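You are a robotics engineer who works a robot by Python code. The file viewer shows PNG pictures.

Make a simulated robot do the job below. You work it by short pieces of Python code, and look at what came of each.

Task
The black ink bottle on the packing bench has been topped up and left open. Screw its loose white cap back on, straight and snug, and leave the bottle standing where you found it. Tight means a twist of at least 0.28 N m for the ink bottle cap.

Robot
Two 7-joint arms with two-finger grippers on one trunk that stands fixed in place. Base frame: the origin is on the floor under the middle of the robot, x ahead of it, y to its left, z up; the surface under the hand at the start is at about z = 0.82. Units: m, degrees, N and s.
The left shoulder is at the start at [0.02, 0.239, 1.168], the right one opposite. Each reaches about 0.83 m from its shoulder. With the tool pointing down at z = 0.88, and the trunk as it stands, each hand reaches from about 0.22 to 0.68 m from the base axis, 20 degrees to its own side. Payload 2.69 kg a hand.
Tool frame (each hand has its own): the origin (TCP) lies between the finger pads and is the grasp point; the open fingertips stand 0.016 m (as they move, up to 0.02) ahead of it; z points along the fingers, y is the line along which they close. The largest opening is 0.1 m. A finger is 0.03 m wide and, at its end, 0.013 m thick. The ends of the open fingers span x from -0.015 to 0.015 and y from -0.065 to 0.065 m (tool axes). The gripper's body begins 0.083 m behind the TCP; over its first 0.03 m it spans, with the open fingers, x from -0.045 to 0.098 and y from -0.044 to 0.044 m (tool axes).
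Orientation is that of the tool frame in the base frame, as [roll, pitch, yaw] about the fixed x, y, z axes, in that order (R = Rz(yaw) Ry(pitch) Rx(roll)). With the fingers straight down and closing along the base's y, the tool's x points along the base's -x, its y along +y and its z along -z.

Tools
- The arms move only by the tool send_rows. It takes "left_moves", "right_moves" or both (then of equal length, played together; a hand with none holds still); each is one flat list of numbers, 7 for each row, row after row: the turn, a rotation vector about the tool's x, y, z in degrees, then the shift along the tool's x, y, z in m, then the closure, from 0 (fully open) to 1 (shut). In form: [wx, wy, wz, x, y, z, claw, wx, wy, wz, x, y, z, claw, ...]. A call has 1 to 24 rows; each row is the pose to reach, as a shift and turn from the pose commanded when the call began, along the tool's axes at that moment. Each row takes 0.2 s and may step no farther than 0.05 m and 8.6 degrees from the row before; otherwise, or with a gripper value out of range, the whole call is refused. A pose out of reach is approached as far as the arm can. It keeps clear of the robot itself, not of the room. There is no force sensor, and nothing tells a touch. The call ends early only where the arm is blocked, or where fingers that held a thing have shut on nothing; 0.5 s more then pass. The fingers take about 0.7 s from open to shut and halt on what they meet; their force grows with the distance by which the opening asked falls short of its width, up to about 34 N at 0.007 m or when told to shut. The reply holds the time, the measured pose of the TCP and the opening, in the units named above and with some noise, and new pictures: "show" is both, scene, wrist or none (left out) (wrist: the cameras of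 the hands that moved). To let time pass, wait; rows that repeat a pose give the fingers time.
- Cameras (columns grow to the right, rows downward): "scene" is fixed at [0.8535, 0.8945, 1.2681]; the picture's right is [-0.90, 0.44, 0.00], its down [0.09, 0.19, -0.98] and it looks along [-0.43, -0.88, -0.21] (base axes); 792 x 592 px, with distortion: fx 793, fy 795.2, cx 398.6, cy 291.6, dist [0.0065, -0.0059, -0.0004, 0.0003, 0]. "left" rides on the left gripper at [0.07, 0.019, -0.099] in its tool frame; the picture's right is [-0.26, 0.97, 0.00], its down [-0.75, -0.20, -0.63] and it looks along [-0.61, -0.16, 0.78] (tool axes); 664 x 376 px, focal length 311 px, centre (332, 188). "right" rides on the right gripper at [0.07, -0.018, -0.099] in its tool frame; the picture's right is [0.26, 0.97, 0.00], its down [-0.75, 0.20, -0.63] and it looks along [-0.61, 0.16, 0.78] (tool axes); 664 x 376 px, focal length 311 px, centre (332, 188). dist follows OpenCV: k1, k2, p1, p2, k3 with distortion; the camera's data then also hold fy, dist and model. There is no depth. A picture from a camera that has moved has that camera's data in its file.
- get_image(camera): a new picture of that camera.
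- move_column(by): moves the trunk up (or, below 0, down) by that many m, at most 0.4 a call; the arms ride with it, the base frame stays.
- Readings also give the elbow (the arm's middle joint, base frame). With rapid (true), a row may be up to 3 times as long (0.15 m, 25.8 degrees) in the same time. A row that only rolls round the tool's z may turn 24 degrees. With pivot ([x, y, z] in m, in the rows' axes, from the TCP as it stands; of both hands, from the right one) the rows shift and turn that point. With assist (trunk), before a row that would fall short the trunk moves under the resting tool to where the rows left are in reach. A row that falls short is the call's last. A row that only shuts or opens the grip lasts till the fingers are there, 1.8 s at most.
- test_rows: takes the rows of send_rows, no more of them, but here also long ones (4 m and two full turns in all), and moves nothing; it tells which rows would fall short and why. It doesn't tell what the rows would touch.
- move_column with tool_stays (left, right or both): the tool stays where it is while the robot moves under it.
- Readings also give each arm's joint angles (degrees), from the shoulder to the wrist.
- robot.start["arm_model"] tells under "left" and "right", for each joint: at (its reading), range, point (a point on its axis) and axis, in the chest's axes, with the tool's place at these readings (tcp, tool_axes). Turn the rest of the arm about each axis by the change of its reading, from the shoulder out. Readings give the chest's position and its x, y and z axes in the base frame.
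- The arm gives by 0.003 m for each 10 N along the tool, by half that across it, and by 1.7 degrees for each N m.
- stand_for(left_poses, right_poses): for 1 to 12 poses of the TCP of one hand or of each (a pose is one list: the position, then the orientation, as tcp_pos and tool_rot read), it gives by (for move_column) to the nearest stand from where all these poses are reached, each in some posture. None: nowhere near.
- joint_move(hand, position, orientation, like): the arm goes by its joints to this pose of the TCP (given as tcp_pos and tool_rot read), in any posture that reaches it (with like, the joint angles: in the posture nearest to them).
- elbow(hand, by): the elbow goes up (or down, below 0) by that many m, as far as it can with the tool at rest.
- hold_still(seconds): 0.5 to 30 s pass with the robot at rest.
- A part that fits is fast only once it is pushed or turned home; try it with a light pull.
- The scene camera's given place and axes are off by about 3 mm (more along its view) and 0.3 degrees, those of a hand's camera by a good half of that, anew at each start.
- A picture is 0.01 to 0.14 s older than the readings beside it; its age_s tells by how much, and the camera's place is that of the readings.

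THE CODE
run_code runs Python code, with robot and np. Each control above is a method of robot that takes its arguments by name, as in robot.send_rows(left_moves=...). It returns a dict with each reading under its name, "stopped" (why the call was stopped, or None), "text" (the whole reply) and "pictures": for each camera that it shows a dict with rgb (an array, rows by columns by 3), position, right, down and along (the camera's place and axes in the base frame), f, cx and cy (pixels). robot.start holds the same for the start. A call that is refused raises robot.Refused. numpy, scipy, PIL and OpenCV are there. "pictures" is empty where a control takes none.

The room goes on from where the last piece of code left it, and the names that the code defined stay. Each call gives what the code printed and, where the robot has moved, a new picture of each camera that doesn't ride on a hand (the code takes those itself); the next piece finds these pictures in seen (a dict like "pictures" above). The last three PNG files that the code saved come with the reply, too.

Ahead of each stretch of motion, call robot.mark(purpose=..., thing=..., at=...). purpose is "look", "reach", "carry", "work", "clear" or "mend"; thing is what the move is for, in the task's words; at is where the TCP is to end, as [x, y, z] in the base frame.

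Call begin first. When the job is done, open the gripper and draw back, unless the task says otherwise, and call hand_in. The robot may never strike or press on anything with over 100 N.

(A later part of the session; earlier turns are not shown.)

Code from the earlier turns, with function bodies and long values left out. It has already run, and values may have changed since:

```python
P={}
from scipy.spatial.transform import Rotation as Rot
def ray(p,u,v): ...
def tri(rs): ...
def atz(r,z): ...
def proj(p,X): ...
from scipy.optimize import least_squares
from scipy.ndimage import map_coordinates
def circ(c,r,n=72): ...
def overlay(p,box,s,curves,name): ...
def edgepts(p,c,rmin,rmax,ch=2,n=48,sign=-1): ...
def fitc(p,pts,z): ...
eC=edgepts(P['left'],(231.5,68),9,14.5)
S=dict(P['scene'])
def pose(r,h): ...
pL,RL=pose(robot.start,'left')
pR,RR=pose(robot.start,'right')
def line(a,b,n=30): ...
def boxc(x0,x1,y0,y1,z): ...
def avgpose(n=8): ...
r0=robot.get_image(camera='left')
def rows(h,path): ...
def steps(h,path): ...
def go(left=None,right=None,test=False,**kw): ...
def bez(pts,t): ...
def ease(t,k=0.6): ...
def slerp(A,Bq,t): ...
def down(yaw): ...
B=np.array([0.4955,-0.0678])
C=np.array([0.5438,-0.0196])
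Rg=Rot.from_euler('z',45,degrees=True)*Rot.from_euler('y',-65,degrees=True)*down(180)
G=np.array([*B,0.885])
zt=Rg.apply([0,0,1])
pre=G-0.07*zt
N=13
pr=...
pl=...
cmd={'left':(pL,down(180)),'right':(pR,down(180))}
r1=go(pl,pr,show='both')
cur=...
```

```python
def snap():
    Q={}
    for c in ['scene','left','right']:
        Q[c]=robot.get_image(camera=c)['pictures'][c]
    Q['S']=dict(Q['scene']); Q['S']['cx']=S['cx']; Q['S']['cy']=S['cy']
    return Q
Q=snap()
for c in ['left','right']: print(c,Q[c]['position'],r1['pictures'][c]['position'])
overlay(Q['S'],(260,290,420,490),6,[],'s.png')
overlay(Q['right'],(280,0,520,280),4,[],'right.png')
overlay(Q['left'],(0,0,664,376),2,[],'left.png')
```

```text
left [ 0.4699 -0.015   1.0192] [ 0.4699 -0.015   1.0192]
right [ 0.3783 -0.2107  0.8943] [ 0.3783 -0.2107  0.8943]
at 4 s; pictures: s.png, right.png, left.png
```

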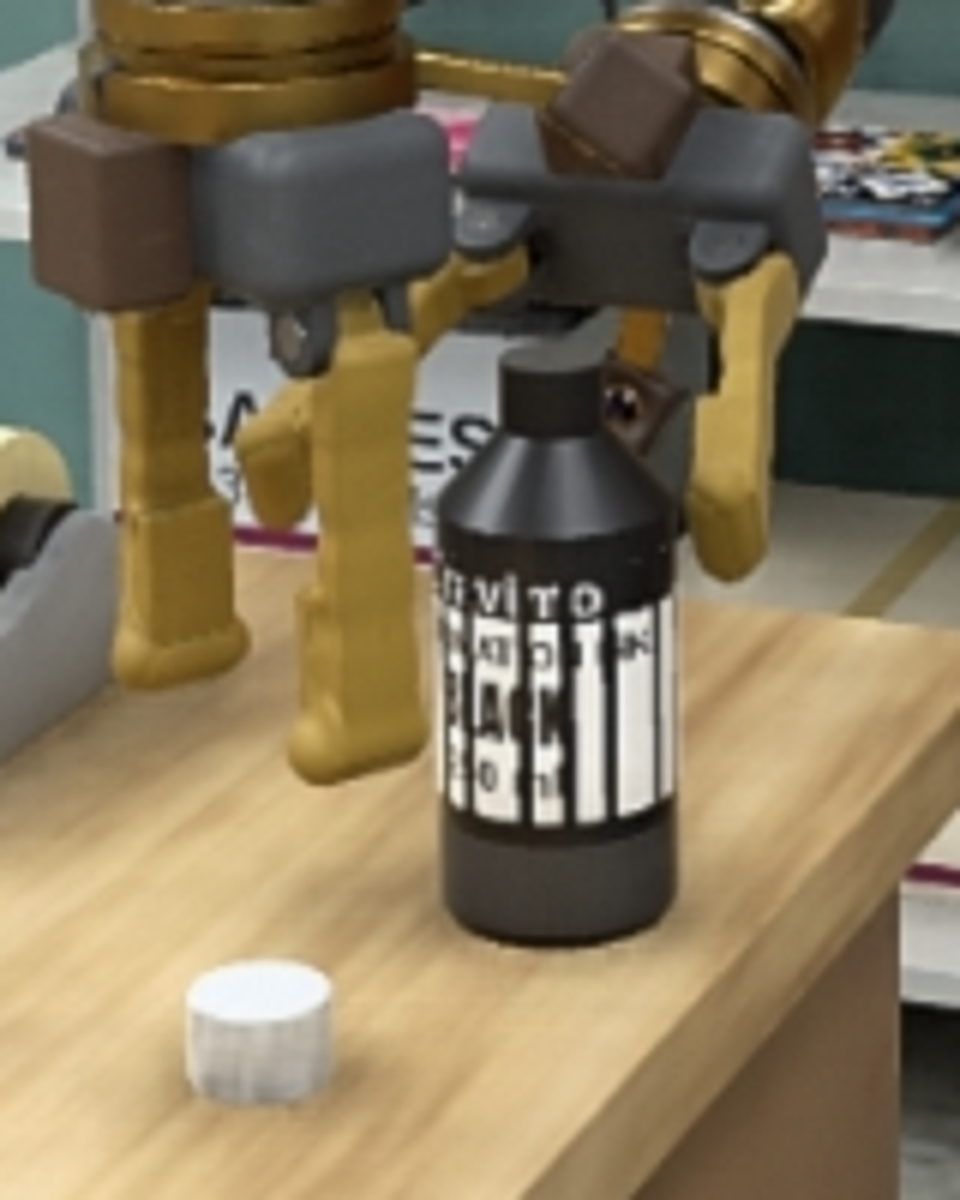

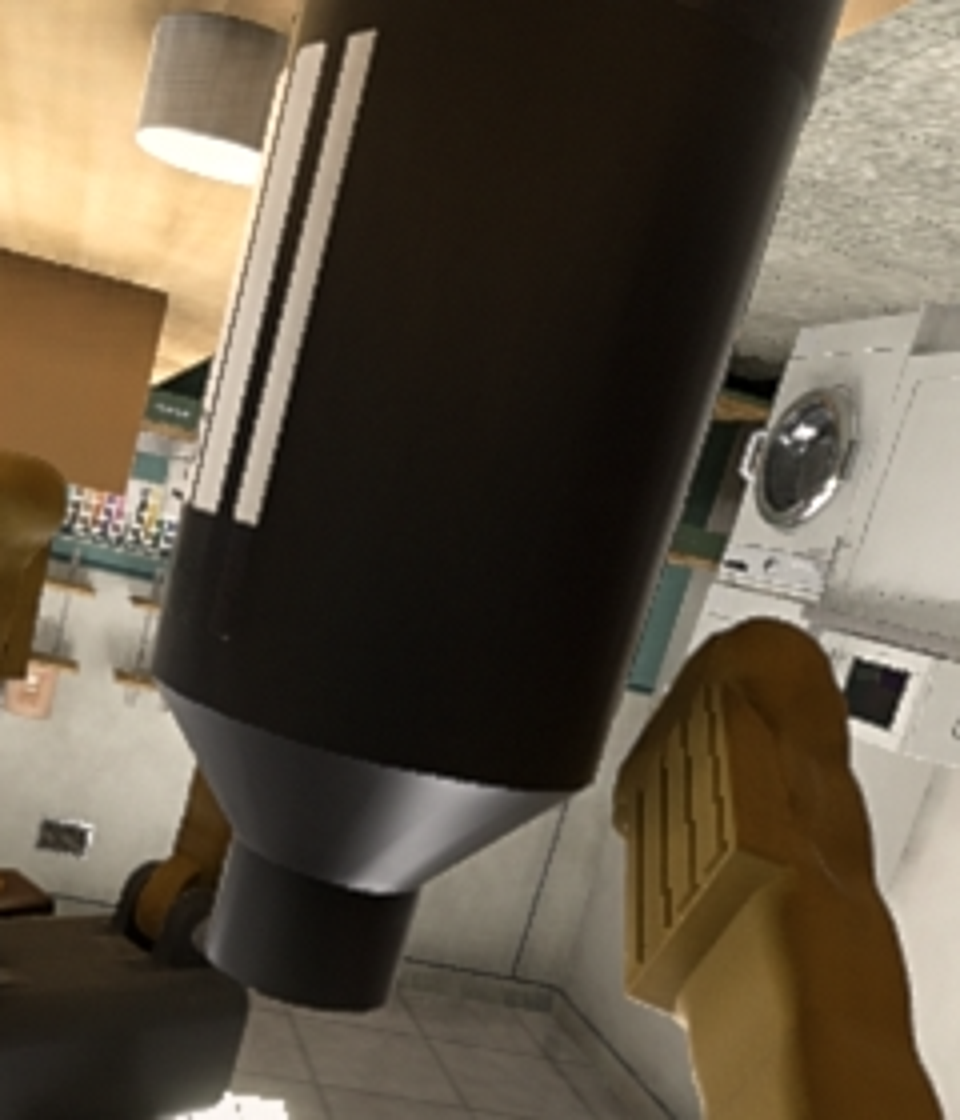

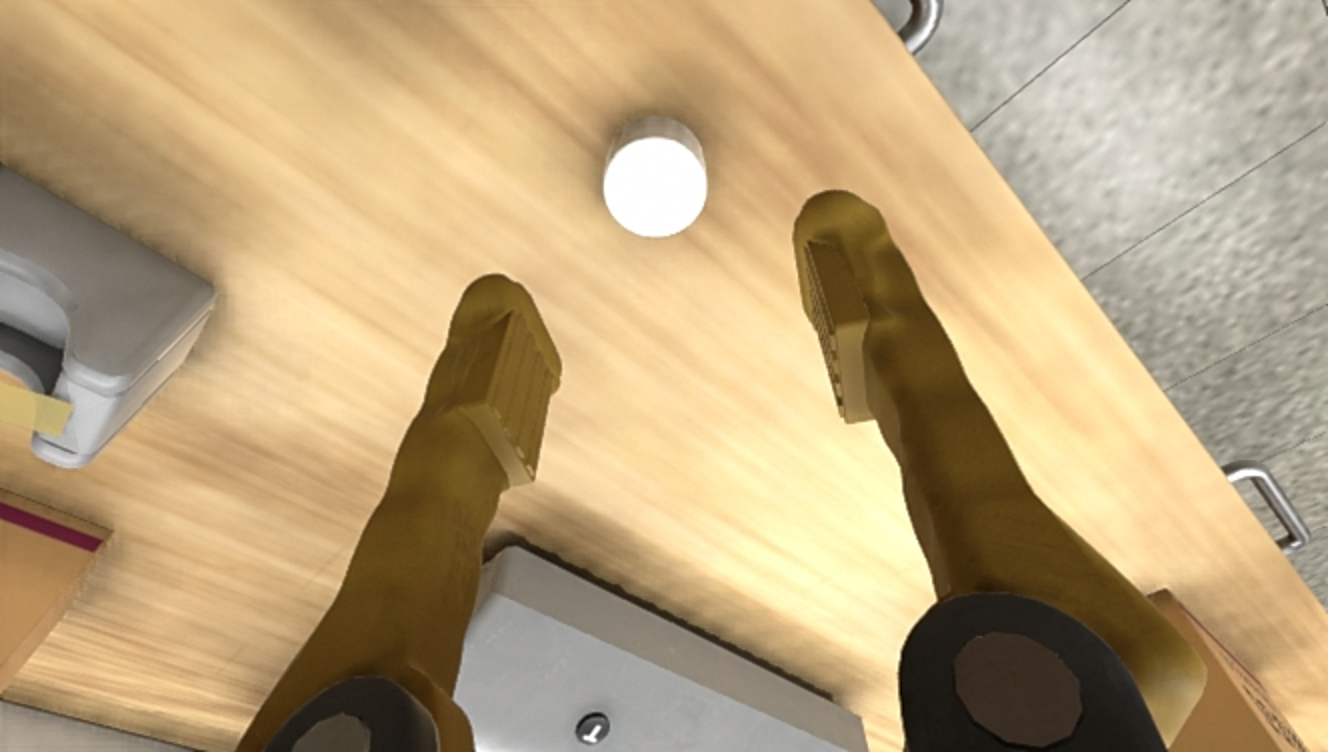

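```python
print(atz(ray(Q['S'],260+552/6-.5,290+358/6-.5),0.9527))
X,e=tri([ray(Q['S'],260+552/6-.5,290+358/6-.5),ray(Q['right'],280+298/4-.5,972/4-.5)]);print(X,e)
def tang(p,uv,c):
    o,d=ray(p,*uv); d=d[:2]/np.linalg.norm(d[:2]); w=c-o[:2]; return abs(d[0]*w[1]-d[1]*w[0])
pts=[(280+156/4-.5,660/4-.5),(280+245/4-.5,240/4-.5),(280+600/4-.5,760/4-.5),(280+780/4-.5,200/4-.5)]
s=least_squares(lambda c:[tang(Q['right'],q,c)-0.0275 for q in pts],X[:2]);print(s.x,s.fun)
B2=X[:2]
def bott(b): return [circ([*b,0.9527],0.012),circ([*b,0.937],0.012),circ([*b,0.917],0.0275),circ([*b,0.82],0.0275)]
overlay(Q['S'],(260,290,420,490),6,bott(B2),'s.png')
overlay(Q['right'],(280,0,520,280),4,bott(B2)+[circ([*C,0.8383],0.0157),circ([*C,0.82],0.0157)],'right.png')
eC2=edgepts(Q['left'],(327.5,93),20,30)
for z in [0.836,0.838,0.840]: print(z,fitc(Q['left'],eC2,z),fitc(P['left'],eC,z))
print(np.linalg.norm(B2-B))
```

```text
[ 0.451  -0.0764  0.9527]
[ 0.4496 -0.0794  0.9519] [np.float64(0.00017465428583293997), np.float64(0.00017465428583297933)]
[ 0.4509 -0.077 ] [-0.0005  0.0005  0.     -0.    ]
0.836 (array([ 0.5442, -0.0198,  0.0157]), np.float64(0.00028454558105361005)) (array([ 0.5443, -0.0201,  0.0156]), np.float64(0.0001842485441252906))
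0.838 (array([ 0.5434, -0.0198,  0.0155]), np.float64(0.00028139026307533974)) (array([ 0.5439, -0.0194,  0.0155]), np.float64(0.00018334600504804372))
0.84 (array([ 0.5426, -0.0197,  0.0153]), np.float64(0.00027823535331182874)) (array([ 0.5434, -0.0186,  0.0155]), np.float64(0.00018244349130874975))
0.04729803933987898
at 4 s; pictures: s.png, right.png
```

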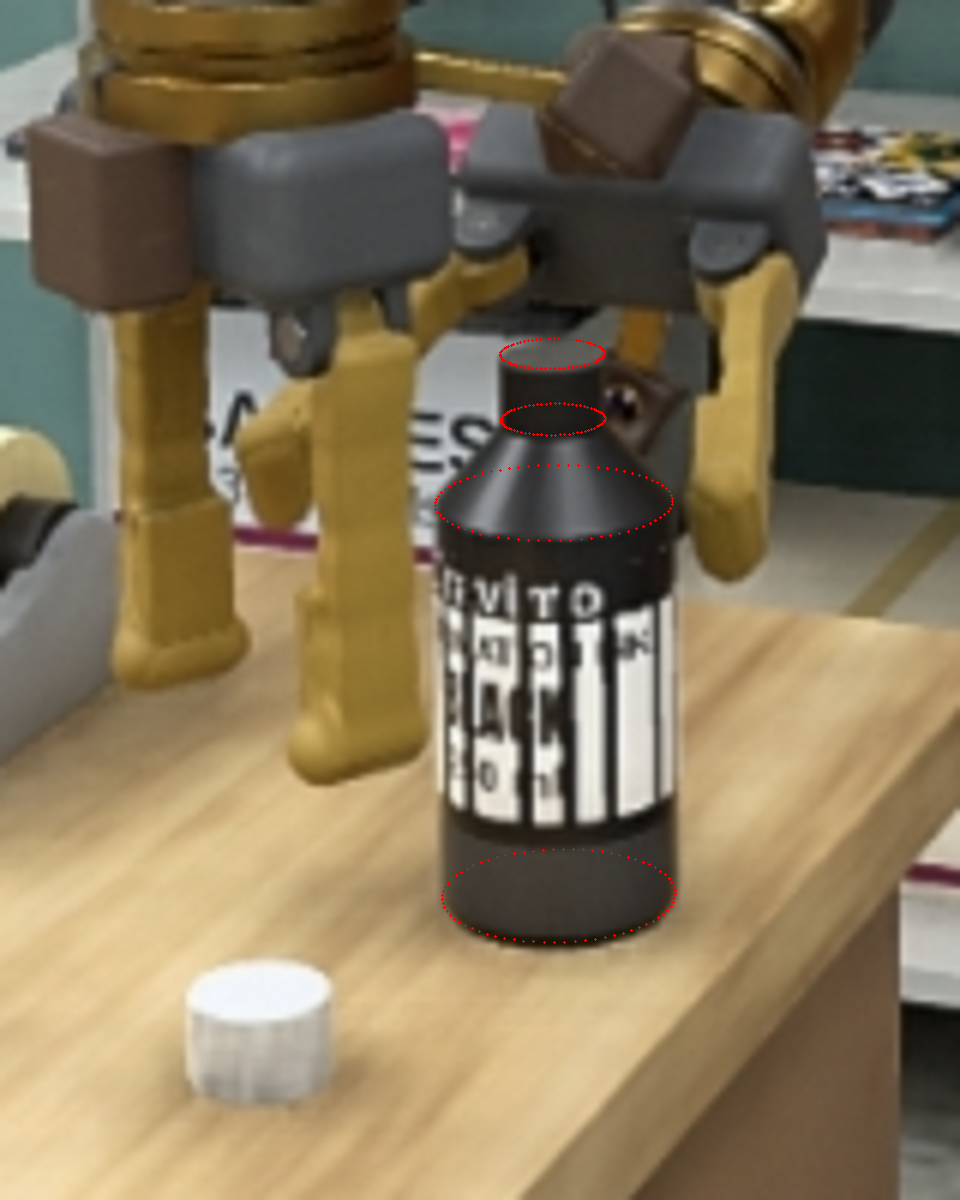

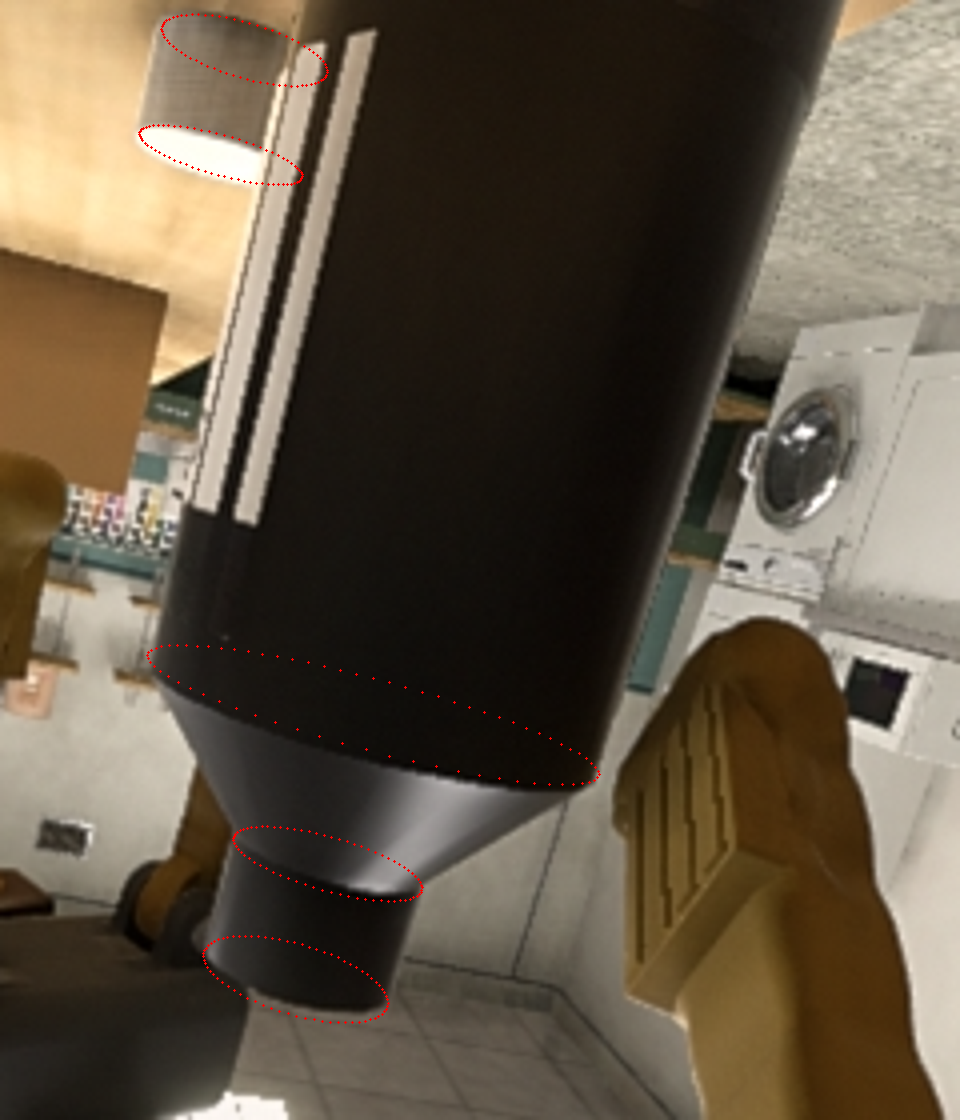

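```python
B0=B.copy(); B2=np.array([0.4508,-0.0772]); C=np.array([0.5436,-0.0198])
cmd['left']=(np.array(r1['left_tcp_pos'])*0.7+0.3*cmd['left'][0],cmd['left'][1])
cmd['right']=(np.array(r1['right_tcp_pos'])*0.7+0.3*cmd['right'][0],cmd['right'][1])
G=np.array([*B2,0.886]); yt=Rg.apply([0,1,0])
N=7
p0=cmd['right'][0]
pr=[(bez([p0,p0+0.022*yt,G],ease(i/N,0.8)),Rg,0.0 if i<4 else 0.06*(i-3)) for i in range(1,N+1)]
pl=[(bez([cmd['left'][0],[*C,0.88],[*C,0.843]],ease(i/N,0.8)),down(193),0.45) for i in range(1,N+1)]
robot.mark(purpose='reach',thing='black ink bottle (right hand) and white cap (left hand)',at=[float(x) for x in G])
r2=go(pl,pr,show='both')
Q=snap()
def capc(c,zt_=0.8378): return [circ([*c,zt_],0.0156),circ([*c,zt_-0.018],0.0156)]
overlay(Q['S'],(260,320,420,490),6,[],'s.png')
overlay(Q['right'],(0,0,664,376),2,bott(B2),'right.png')
overlay(Q['left'],(0,0,664,376),2,capc(C),'left.png')
```

```text
clock: 5.8
left_tcp_pos: [0.542, -0.0208, 0.8436]
left_tool_rot: [179.9, -0.2, -166.9]
left_opening: 0.0547
left_joint angles: [104.3, -17.7, 24.6, 54.5, -25.6, -52.1, 52.5]
left_elbow: [0.3197, 0.1307, 1.2182]
right_tcp_pos: [0.4505, -0.0779, 0.8872]
right_tool_rot: [179.9, 64.9, -135.1]
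right_opening: 0.076
right_joint angles: [112.2, 14.1, 15.0, 124.7, -38.6, 60.2, -25.3]
right_elbow: [0.3209, -0.3099, 1.2587]
left joints allow a turn about the tool's z of: [230.0, -30.0]
right joints allow a turn about the tool's z of: [350.0, -90.0]
trunk travel left (down, up): [-0.395, 0.295]
chest position: [0.0204, -0.0, 1.1679]
chest axes: [[0.9998, 0.0002, -0.0175], [-0.0002, 1.0, 0.0], [0.0175, 0.0, 0.9998]]
at 6 s; pictures: scene, s.png, right.png, left.png
```

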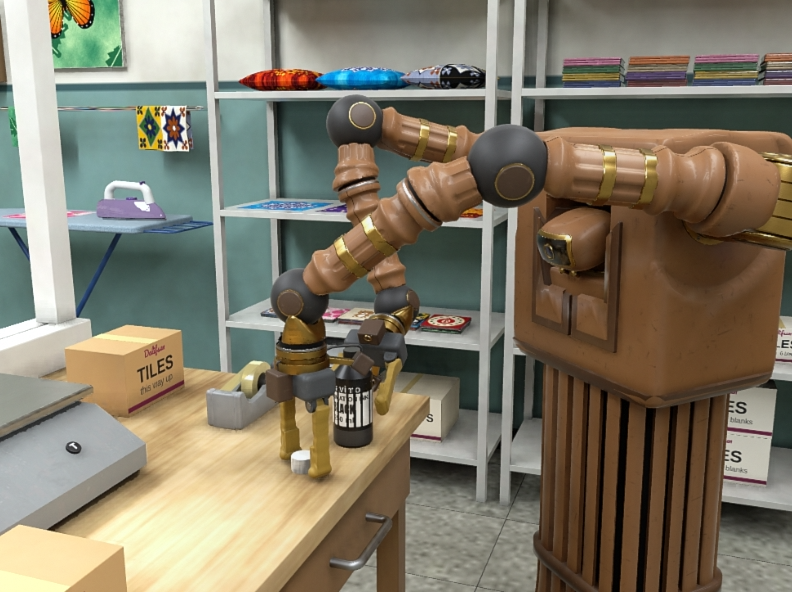

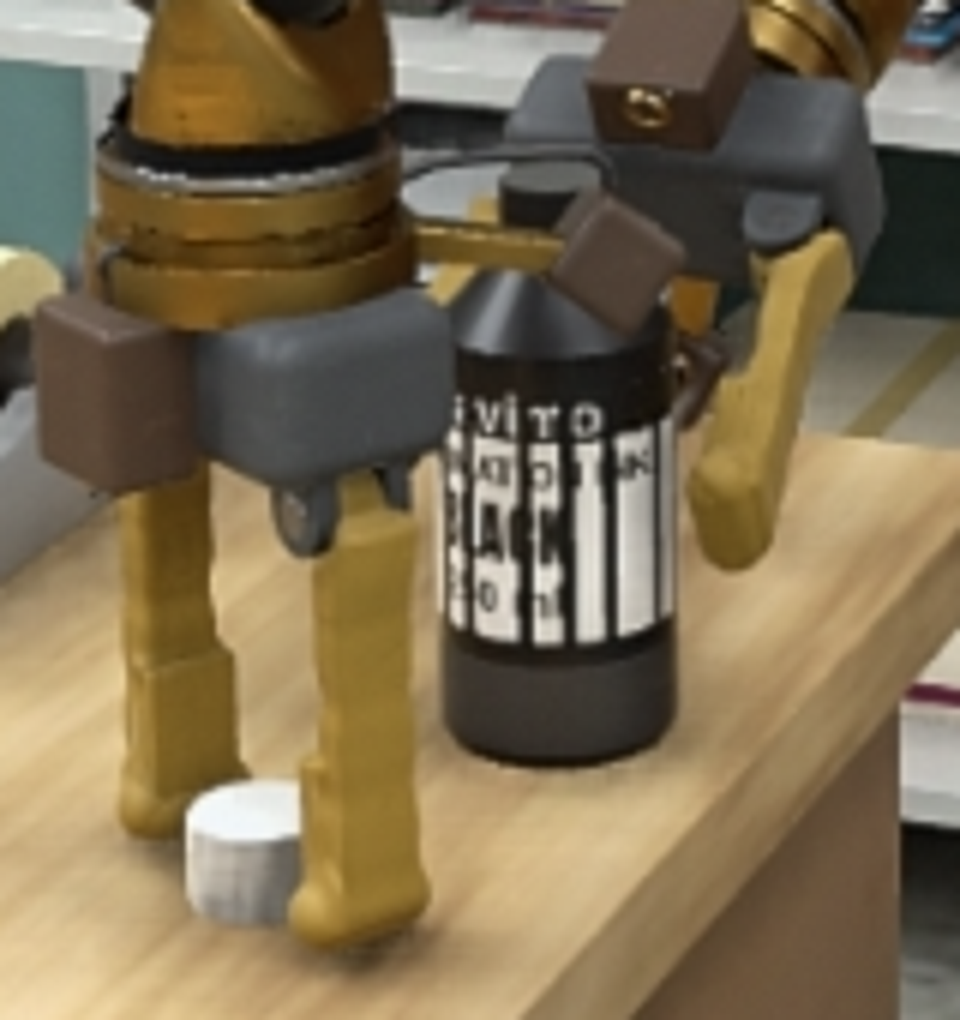

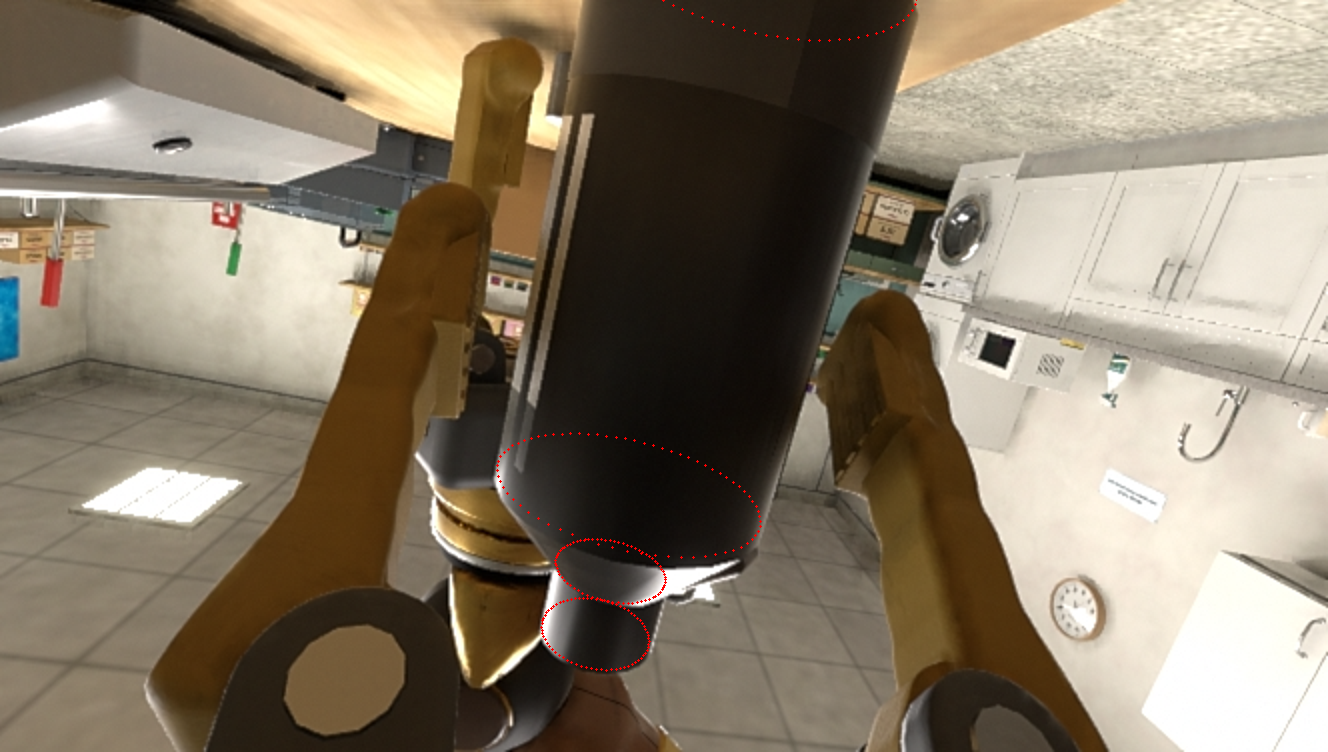

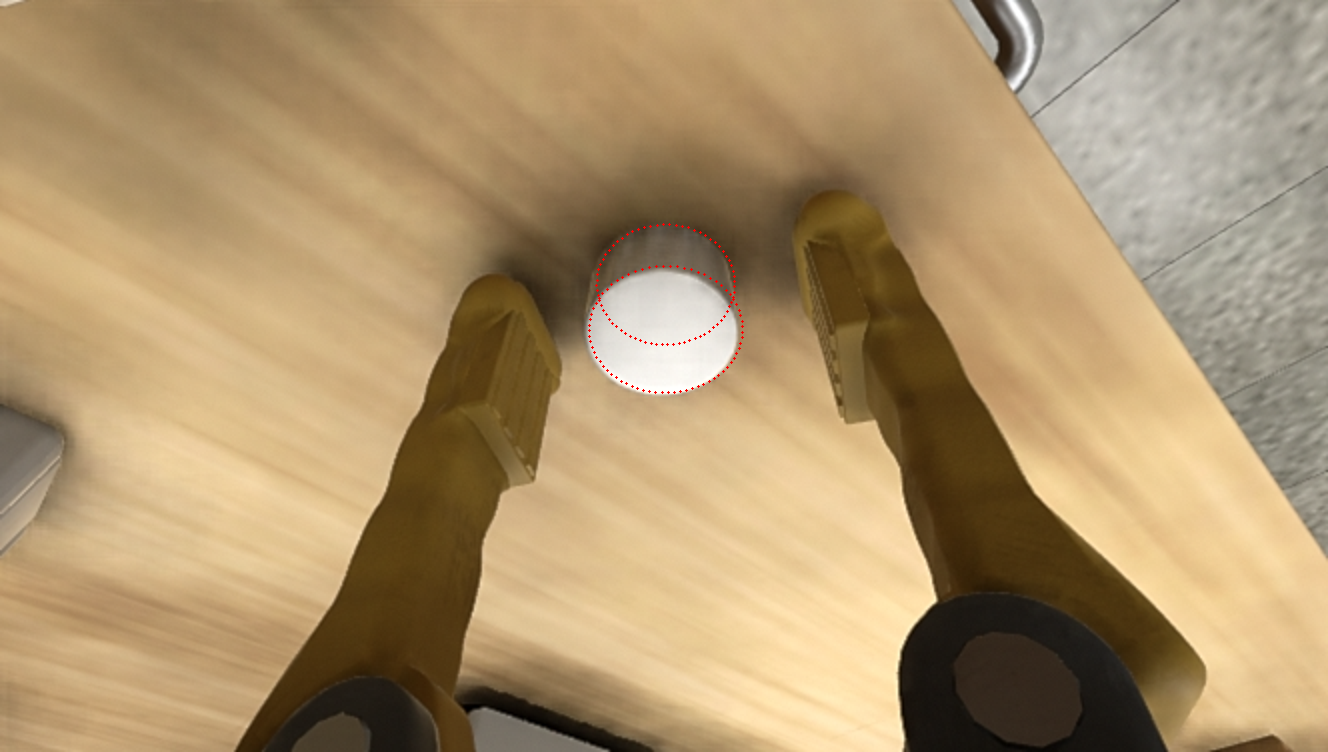

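```python
pl0=cmd['left'][0]; d=np.array([0.0017,0.0008,-0.0015])
pl=[(pl0+d,down(193),c) for c in (0.55,0.65,0.75,1.0)]
pr=[(cmd['right'][0],Rg,c) for c in (0.34,0.42,0.50,1.0)]
r3=go(pl,pr,show='both')
Q=snap()
overlay(Q['S'],(260,320,420,490),6,[],'s.png')
overlay(Q['right'],(0,0,664,376),2,bott(B2),'right.png')
overlay(Q['left'],(232,80,432,260),6,capc(C),'left.png')
Q3=Q
```

```text
clock: 7.3
left_tcp_pos: [0.5436, -0.019, 0.8431]
left_tool_rot: [179.9, -0.3, -167.0]
left_opening: 0.0309
left_joint angles: [104.0, -17.5, 24.6, 54.2, -25.5, -52.3, 52.1]
left_elbow: [0.3192, 0.1324, 1.2153]
right_tcp_pos: [0.45, -0.0769, 0.8884]
right_tool_rot: [179.8, 64.6, -135.3]
right_opening: 0.0527
right_joint angles: [112.2, 13.9, 15.1, 124.8, -38.2, 60.2, -25.4]
right_elbow: [0.322, -0.3097, 1.2604]
left joints allow a turn about the tool's z of: [230.0, -30.0]
right joints allow a turn about the tool's z of: [350.0, -90.0]
trunk travel left (down, up): [-0.395, 0.295]
chest position: [0.0203, -0.0001, 1.1679]
chest axes: [[0.9998, 0.0001, -0.0174], [-0.0001, 1.0, 0.0001], [0.0174, -0.0001, 0.9998]]
at 7 s; pictures: scene, s.png, right.png, left.png
```

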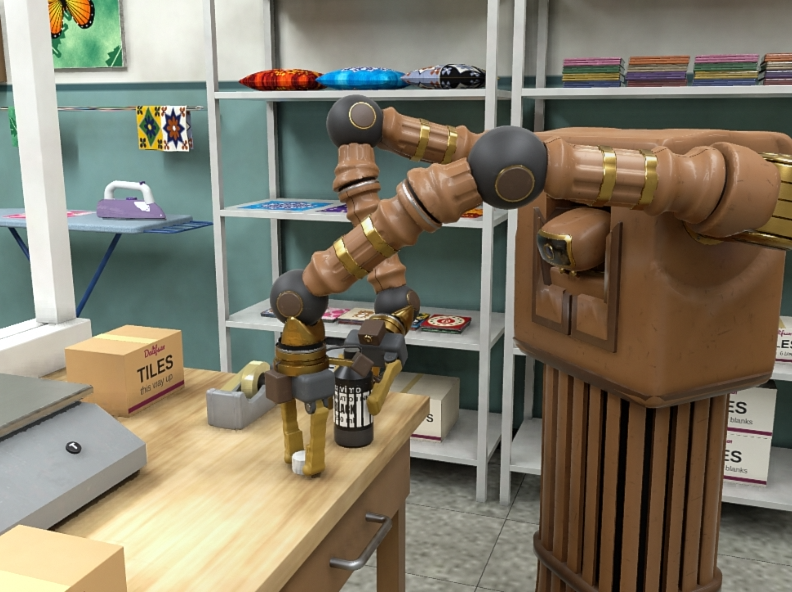

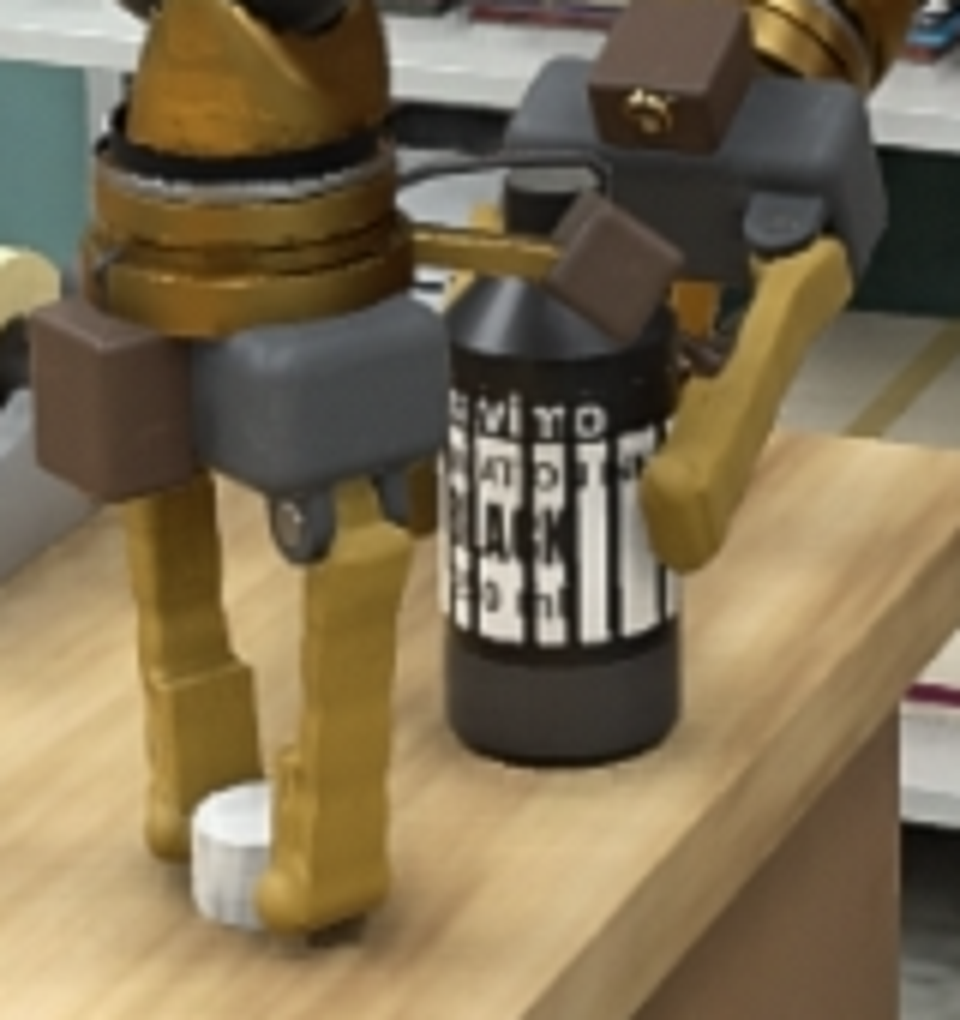

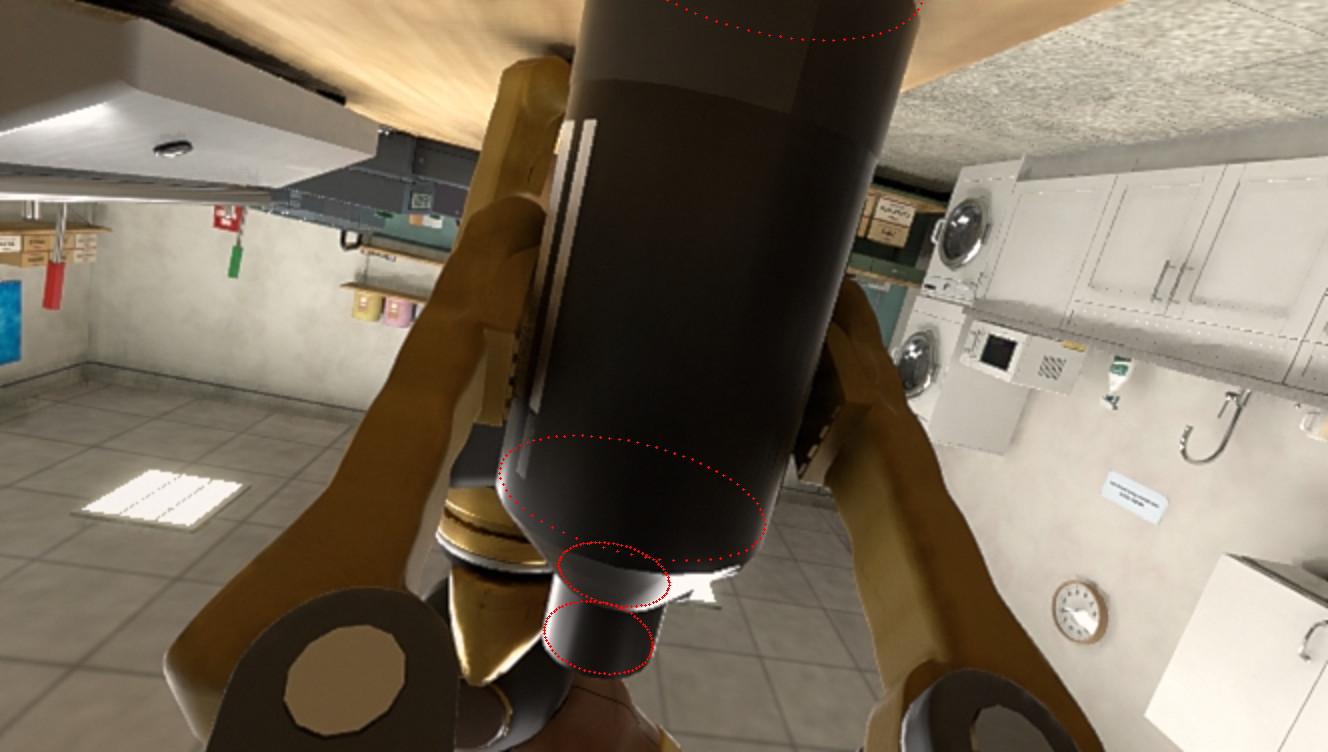

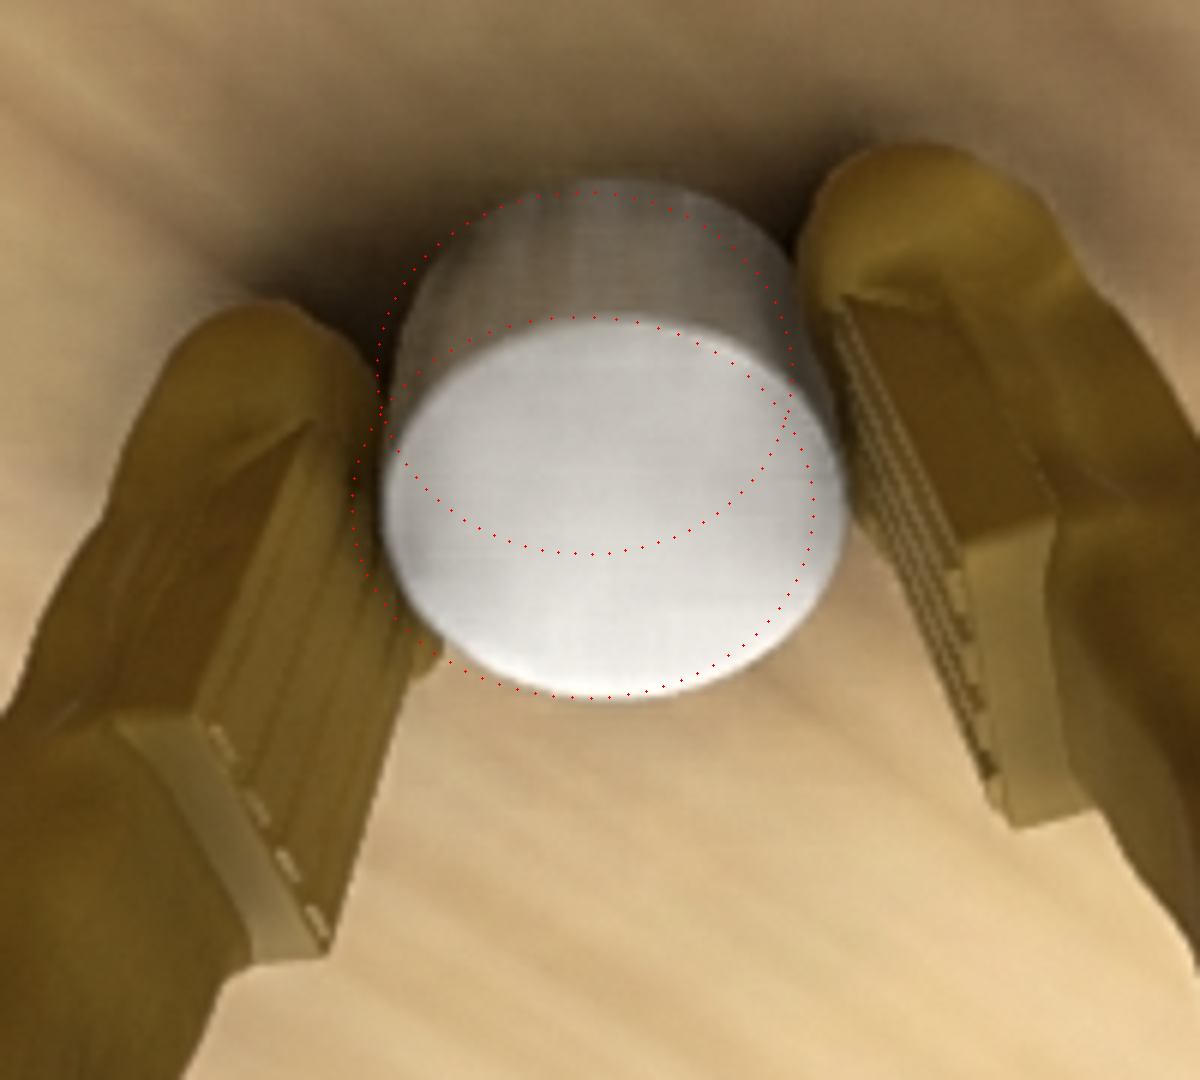

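```python
def toolcam(p,r,h):
    t,R=pose(r,h); q=dict(p)
    q['position']=R.inv().apply(p['position']-t)
    for k in ['right','down','along']: q[k]=R.inv().apply(p[k])
    return q
TL=toolcam(Q3['left'],r3,'left')
def circ3(c,ax,r,n=180):
    ax=np.array(ax)/np.linalg.norm(ax); u=np.cross(ax,[0,1,0]);u/=np.linalg.norm(u); v=np.cross(ax,u)
    t=np.linspace(0,2*np.pi,n,endpoint=False)[:,None]
    return np.array(c)+r*(np.cos(t)*u+np.sin(t)*v)
def planeres(p,pts,c,ax,r):
    out=[]
    for q in pts:
        o,d=ray(p,*q); X=o+d*((c-o)@ax)/(d@ax); out.append(np.linalg.norm(X-c)-r)
    return np.array(out)
def edges_along(p,curve,w=4,ch=2,sign=0):
    uv=proj(p,curve); c=uv.mean(0); im=p['rgb'][...,ch].astype(float) if isinstance(ch,int) else ch(p['rgb'].astype(float)); out=[]
    tg=np.roll(uv,-1,0)-np.roll(uv,1,0); nn=np.stack([tg[:,1],-tg[:,0]],1); nn/=np.linalg.norm(nn,axis=1)[:,None]
    for q,n in zip(uv,nn):
        if n@(q-c)<0:n=-n
        rr=np.arange(-w,w,0.1); v=map_coordinates(im,[q[1]+rr*n[1],q[0]+rr*n[0]],order=3,prefilter=False)
        g=np.gradient(v); g=np.abs(g) if sign==0 else g*sign
        out.append(q+rr[np.argmax(g)]*n)
    return np.array(out)
top=edges_along(TL,circ3([0,0,0.005],[0,0,1],0.0156,60),w=6,sign=-1)
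bot=np.array([(440,262),(480,223),(540,192),(610,179),(680,186),(740,213),(780,250)])/6-.5+[232,80]
def f(a):
    ax=np.array([a[3],a[4],1]);ax/=np.linalg.norm(ax)
    return np.r_[planeres(TL,top,a[:3],ax,0.0155),planeres(TL,bot,a[:3]+0.018*ax,ax,0.0157)]*1000
s=least_squares(f,[0,0,0.005,0,0],loss='soft_l1',f_scale=0.2,x_scale=[.001,.001,.001,.02,.02]);print(s.x,np.degrees(s.x[3:]),s.fun.std(),s.fun[-7:])
ax=np.array([*s.x[3:],1]);overlay(TL,(232,80,432,260),6,[circ3(s.x[:3],ax,0.0155),circ3(s.x[:3]+0.018*ax,ax,0.0157)],'left.png')
N=15
p0=cmd['left'][0]; H=np.array([0.4505,-0.0772,0.987])
def carry(yaw):
    return [(bez([p0,p0+[0,0,0.13],p0+[0,0,0.19],H+[0,0,0.04],H],ease(i/N,0.7)),down(193+(yaw-193)*ease((i-5)/10,0.6)),1.0) for i in range(1,N+1)]
for p,R,c in carry(295): print(p,np.linalg.norm(p[:2]-H[:2]),R.as_euler('xyz',degrees=True)[2])
for y in (290,300,310,320): print(y,go(carry(y),test=True)['text'])
```

```text
[0.0007 0.0016 0.0034 0.022  0.0077] [1.2623 0.4396] 0.1455995789047586 [-0.0154  0.0991  0.2163  0.3349  0.4489  0.3476  0.0709]
[ 0.5453 -0.019   0.8562] 0.11122921360442974 -167.00000000000003
[ 0.5452 -0.0191  0.8777] 0.11106933984677665 -167.00000000000003
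[ 0.5445 -0.0195  0.9032] 0.11030142391114704 -167.00000000000003
[ 0.5426 -0.0206  0.9299] 0.10809359448012701 -167.00000000000003
[ 0.5386 -0.0231  0.9552] 0.10341111981300595 -167.00000000000003
[ 0.5318 -0.0273  0.9771] 0.0953672843942302 -161.2064
[ 0.5218 -0.0334  0.9942] 0.08362139878511914 -152.4752
[ 0.509  -0.0413  1.0058] 0.06866174458134158 -141.54080000000002
[ 0.4947 -0.0501  1.0117] 0.051843454676905695 -129.1376
[ 0.4804 -0.0588  1.0127] 0.03513014007483632 -116.00000000000001
[ 0.468  -0.0664  1.0098] 0.02058967710565595 -102.8624
[ 0.4588 -0.0721  1.0042] 0.009790408971571315 -90.45920000000001
[ 0.4533 -0.0755  0.9976] 0.0033055388812235635 -79.52479999999998
[ 0.451  -0.0769  0.9914] 0.0005368775173369283 -70.79359999999996
[ 0.4505 -0.0772  0.987 ] 0.0 -65.0
290 every row is in reach
300 left hand would fall short: row 15 (row 15: the arm would meet the robot's body; short by 0.004 m and 6.0 degrees; another posture of the arm reaches the last pose; with assist the robot looks for a place from which the rows are in reach)
310 left hand would fall short: row 14, 15 (row 14: the arm would meet the robot's body; short by 0.005 m and 7.0 degrees; another posture of the arm reaches the last pose; with assist the robot looks for a place from which the rows are in reach)
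320 left hand would fall short: row 13, 14, 15 (row 13: the arm would meet the robot's body; short by 0.003 m and 5.0 degrees; another posture of the arm reaches the last pose; with assist the robot looks for a place from which the rows are in reach)
at 7 s; pictures: scene, left.png
```

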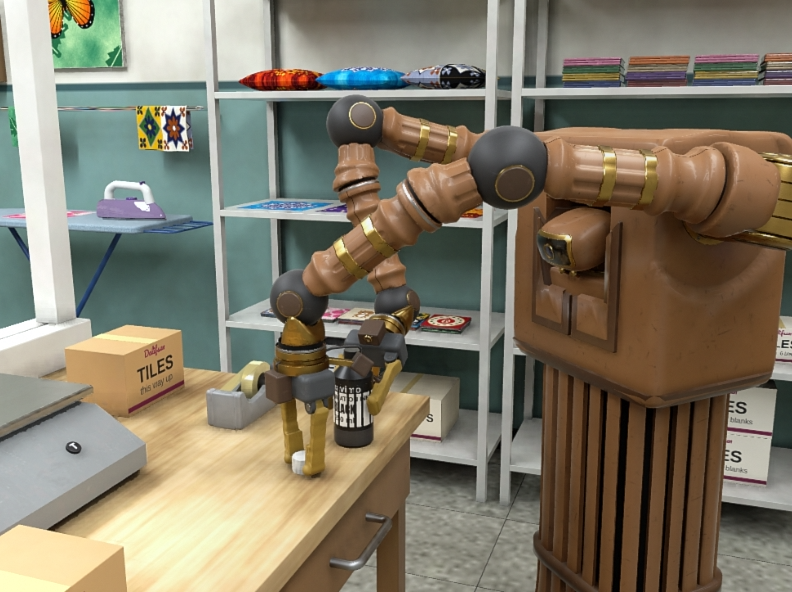

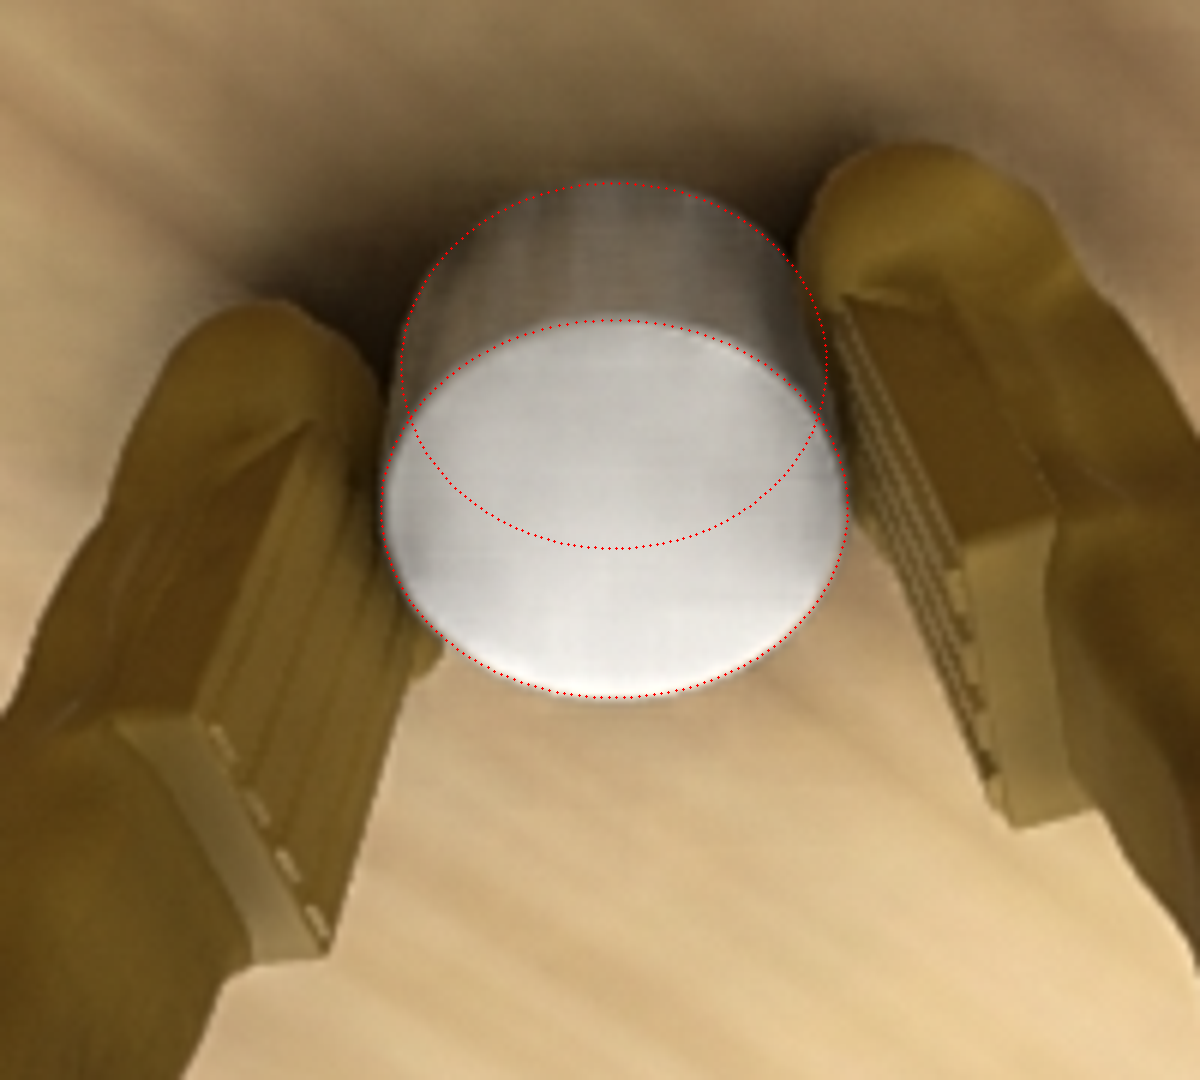

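```python
N=16
def carry(yaw):
    return [(bez([p0,p0+[0,0,0.13],p0+[0,0,0.19],H+[0,0,0.04],H],ease(i/N,0.7)),down(193+(yaw-193)*ease((i-3)/13,0.3)),1.0) for i in range(1,N+1)]
H=np.array([0.4505,-0.0772,0.984])+[0.001,0.0003,0]
pl=carry(287); print(steps('left',pl))
t=go(pl+[(H-[0,0,0.02],down(287-a),1.0) for a in (0,60,120,180,240,300,320)],test=True)['text'];print(t)
robot.mark(purpose='carry',thing='white cap',at=[0.4505,-0.0772,0.962])
r4=go(pl,show='both')
Q=snap();Q4=Q
def show(Q,b=None):
    overlay(Q['S'],(290,290,410,460),6,[],'s.png')
    overlay(Q['right'],(200,226,400,376),6,[] if b is None else bott(b),'right.png')
    overlay(Q['left'],(232,30,432,230),5,[] if b is None else bott(b),'left.png')
show(Q,B2)
```

```text
(np.float64(0.02502130274536163), np.float64(8.308966772872116))
left hand would fall short: row 22, 23 (row 22: the arm would meet the robot's body; short by 0.0 m and 52.0 degrees; another posture of the arm reaches the last pose; with assist the robot looks for a place from which the rows are in reach)
clock: 11.6
left_tcp_pos: [0.4506, -0.077, 0.984]
left_tool_rot: [-180.0, 0.2, -73.0]
left_opening: 0.0309
left_joint angles: [128.2, -15.4, 43.0, 78.3, -30.9, -56.2, 164.3]
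left_elbow: [0.2726, 0.1346, 1.34]
right_tcp_pos: [0.4499, -0.0771, 0.8884]
right_tool_rot: [179.7, 64.6, -135.3]
right_opening: 0.0527
right_joint angles: [112.3, 14.0, 15.1, 124.8, -38.3, 60.1, -25.3]
right_elbow: [0.3211, -0.309, 1.2602]
left joints allow a turn about the tool's z of: [350.0, 0.0]
trunk travel left (down, up): [-0.395, 0.295]
chest position: [0.0204, 0.0008, 1.1669]
chest axes: [[0.9998, 0.0, -0.0174], [0.0, 1.0, 0.0001], [0.0174, -0.0001, 0.9998]]
at 12 s; pictures: scene, s.png, right.png, left.png
```

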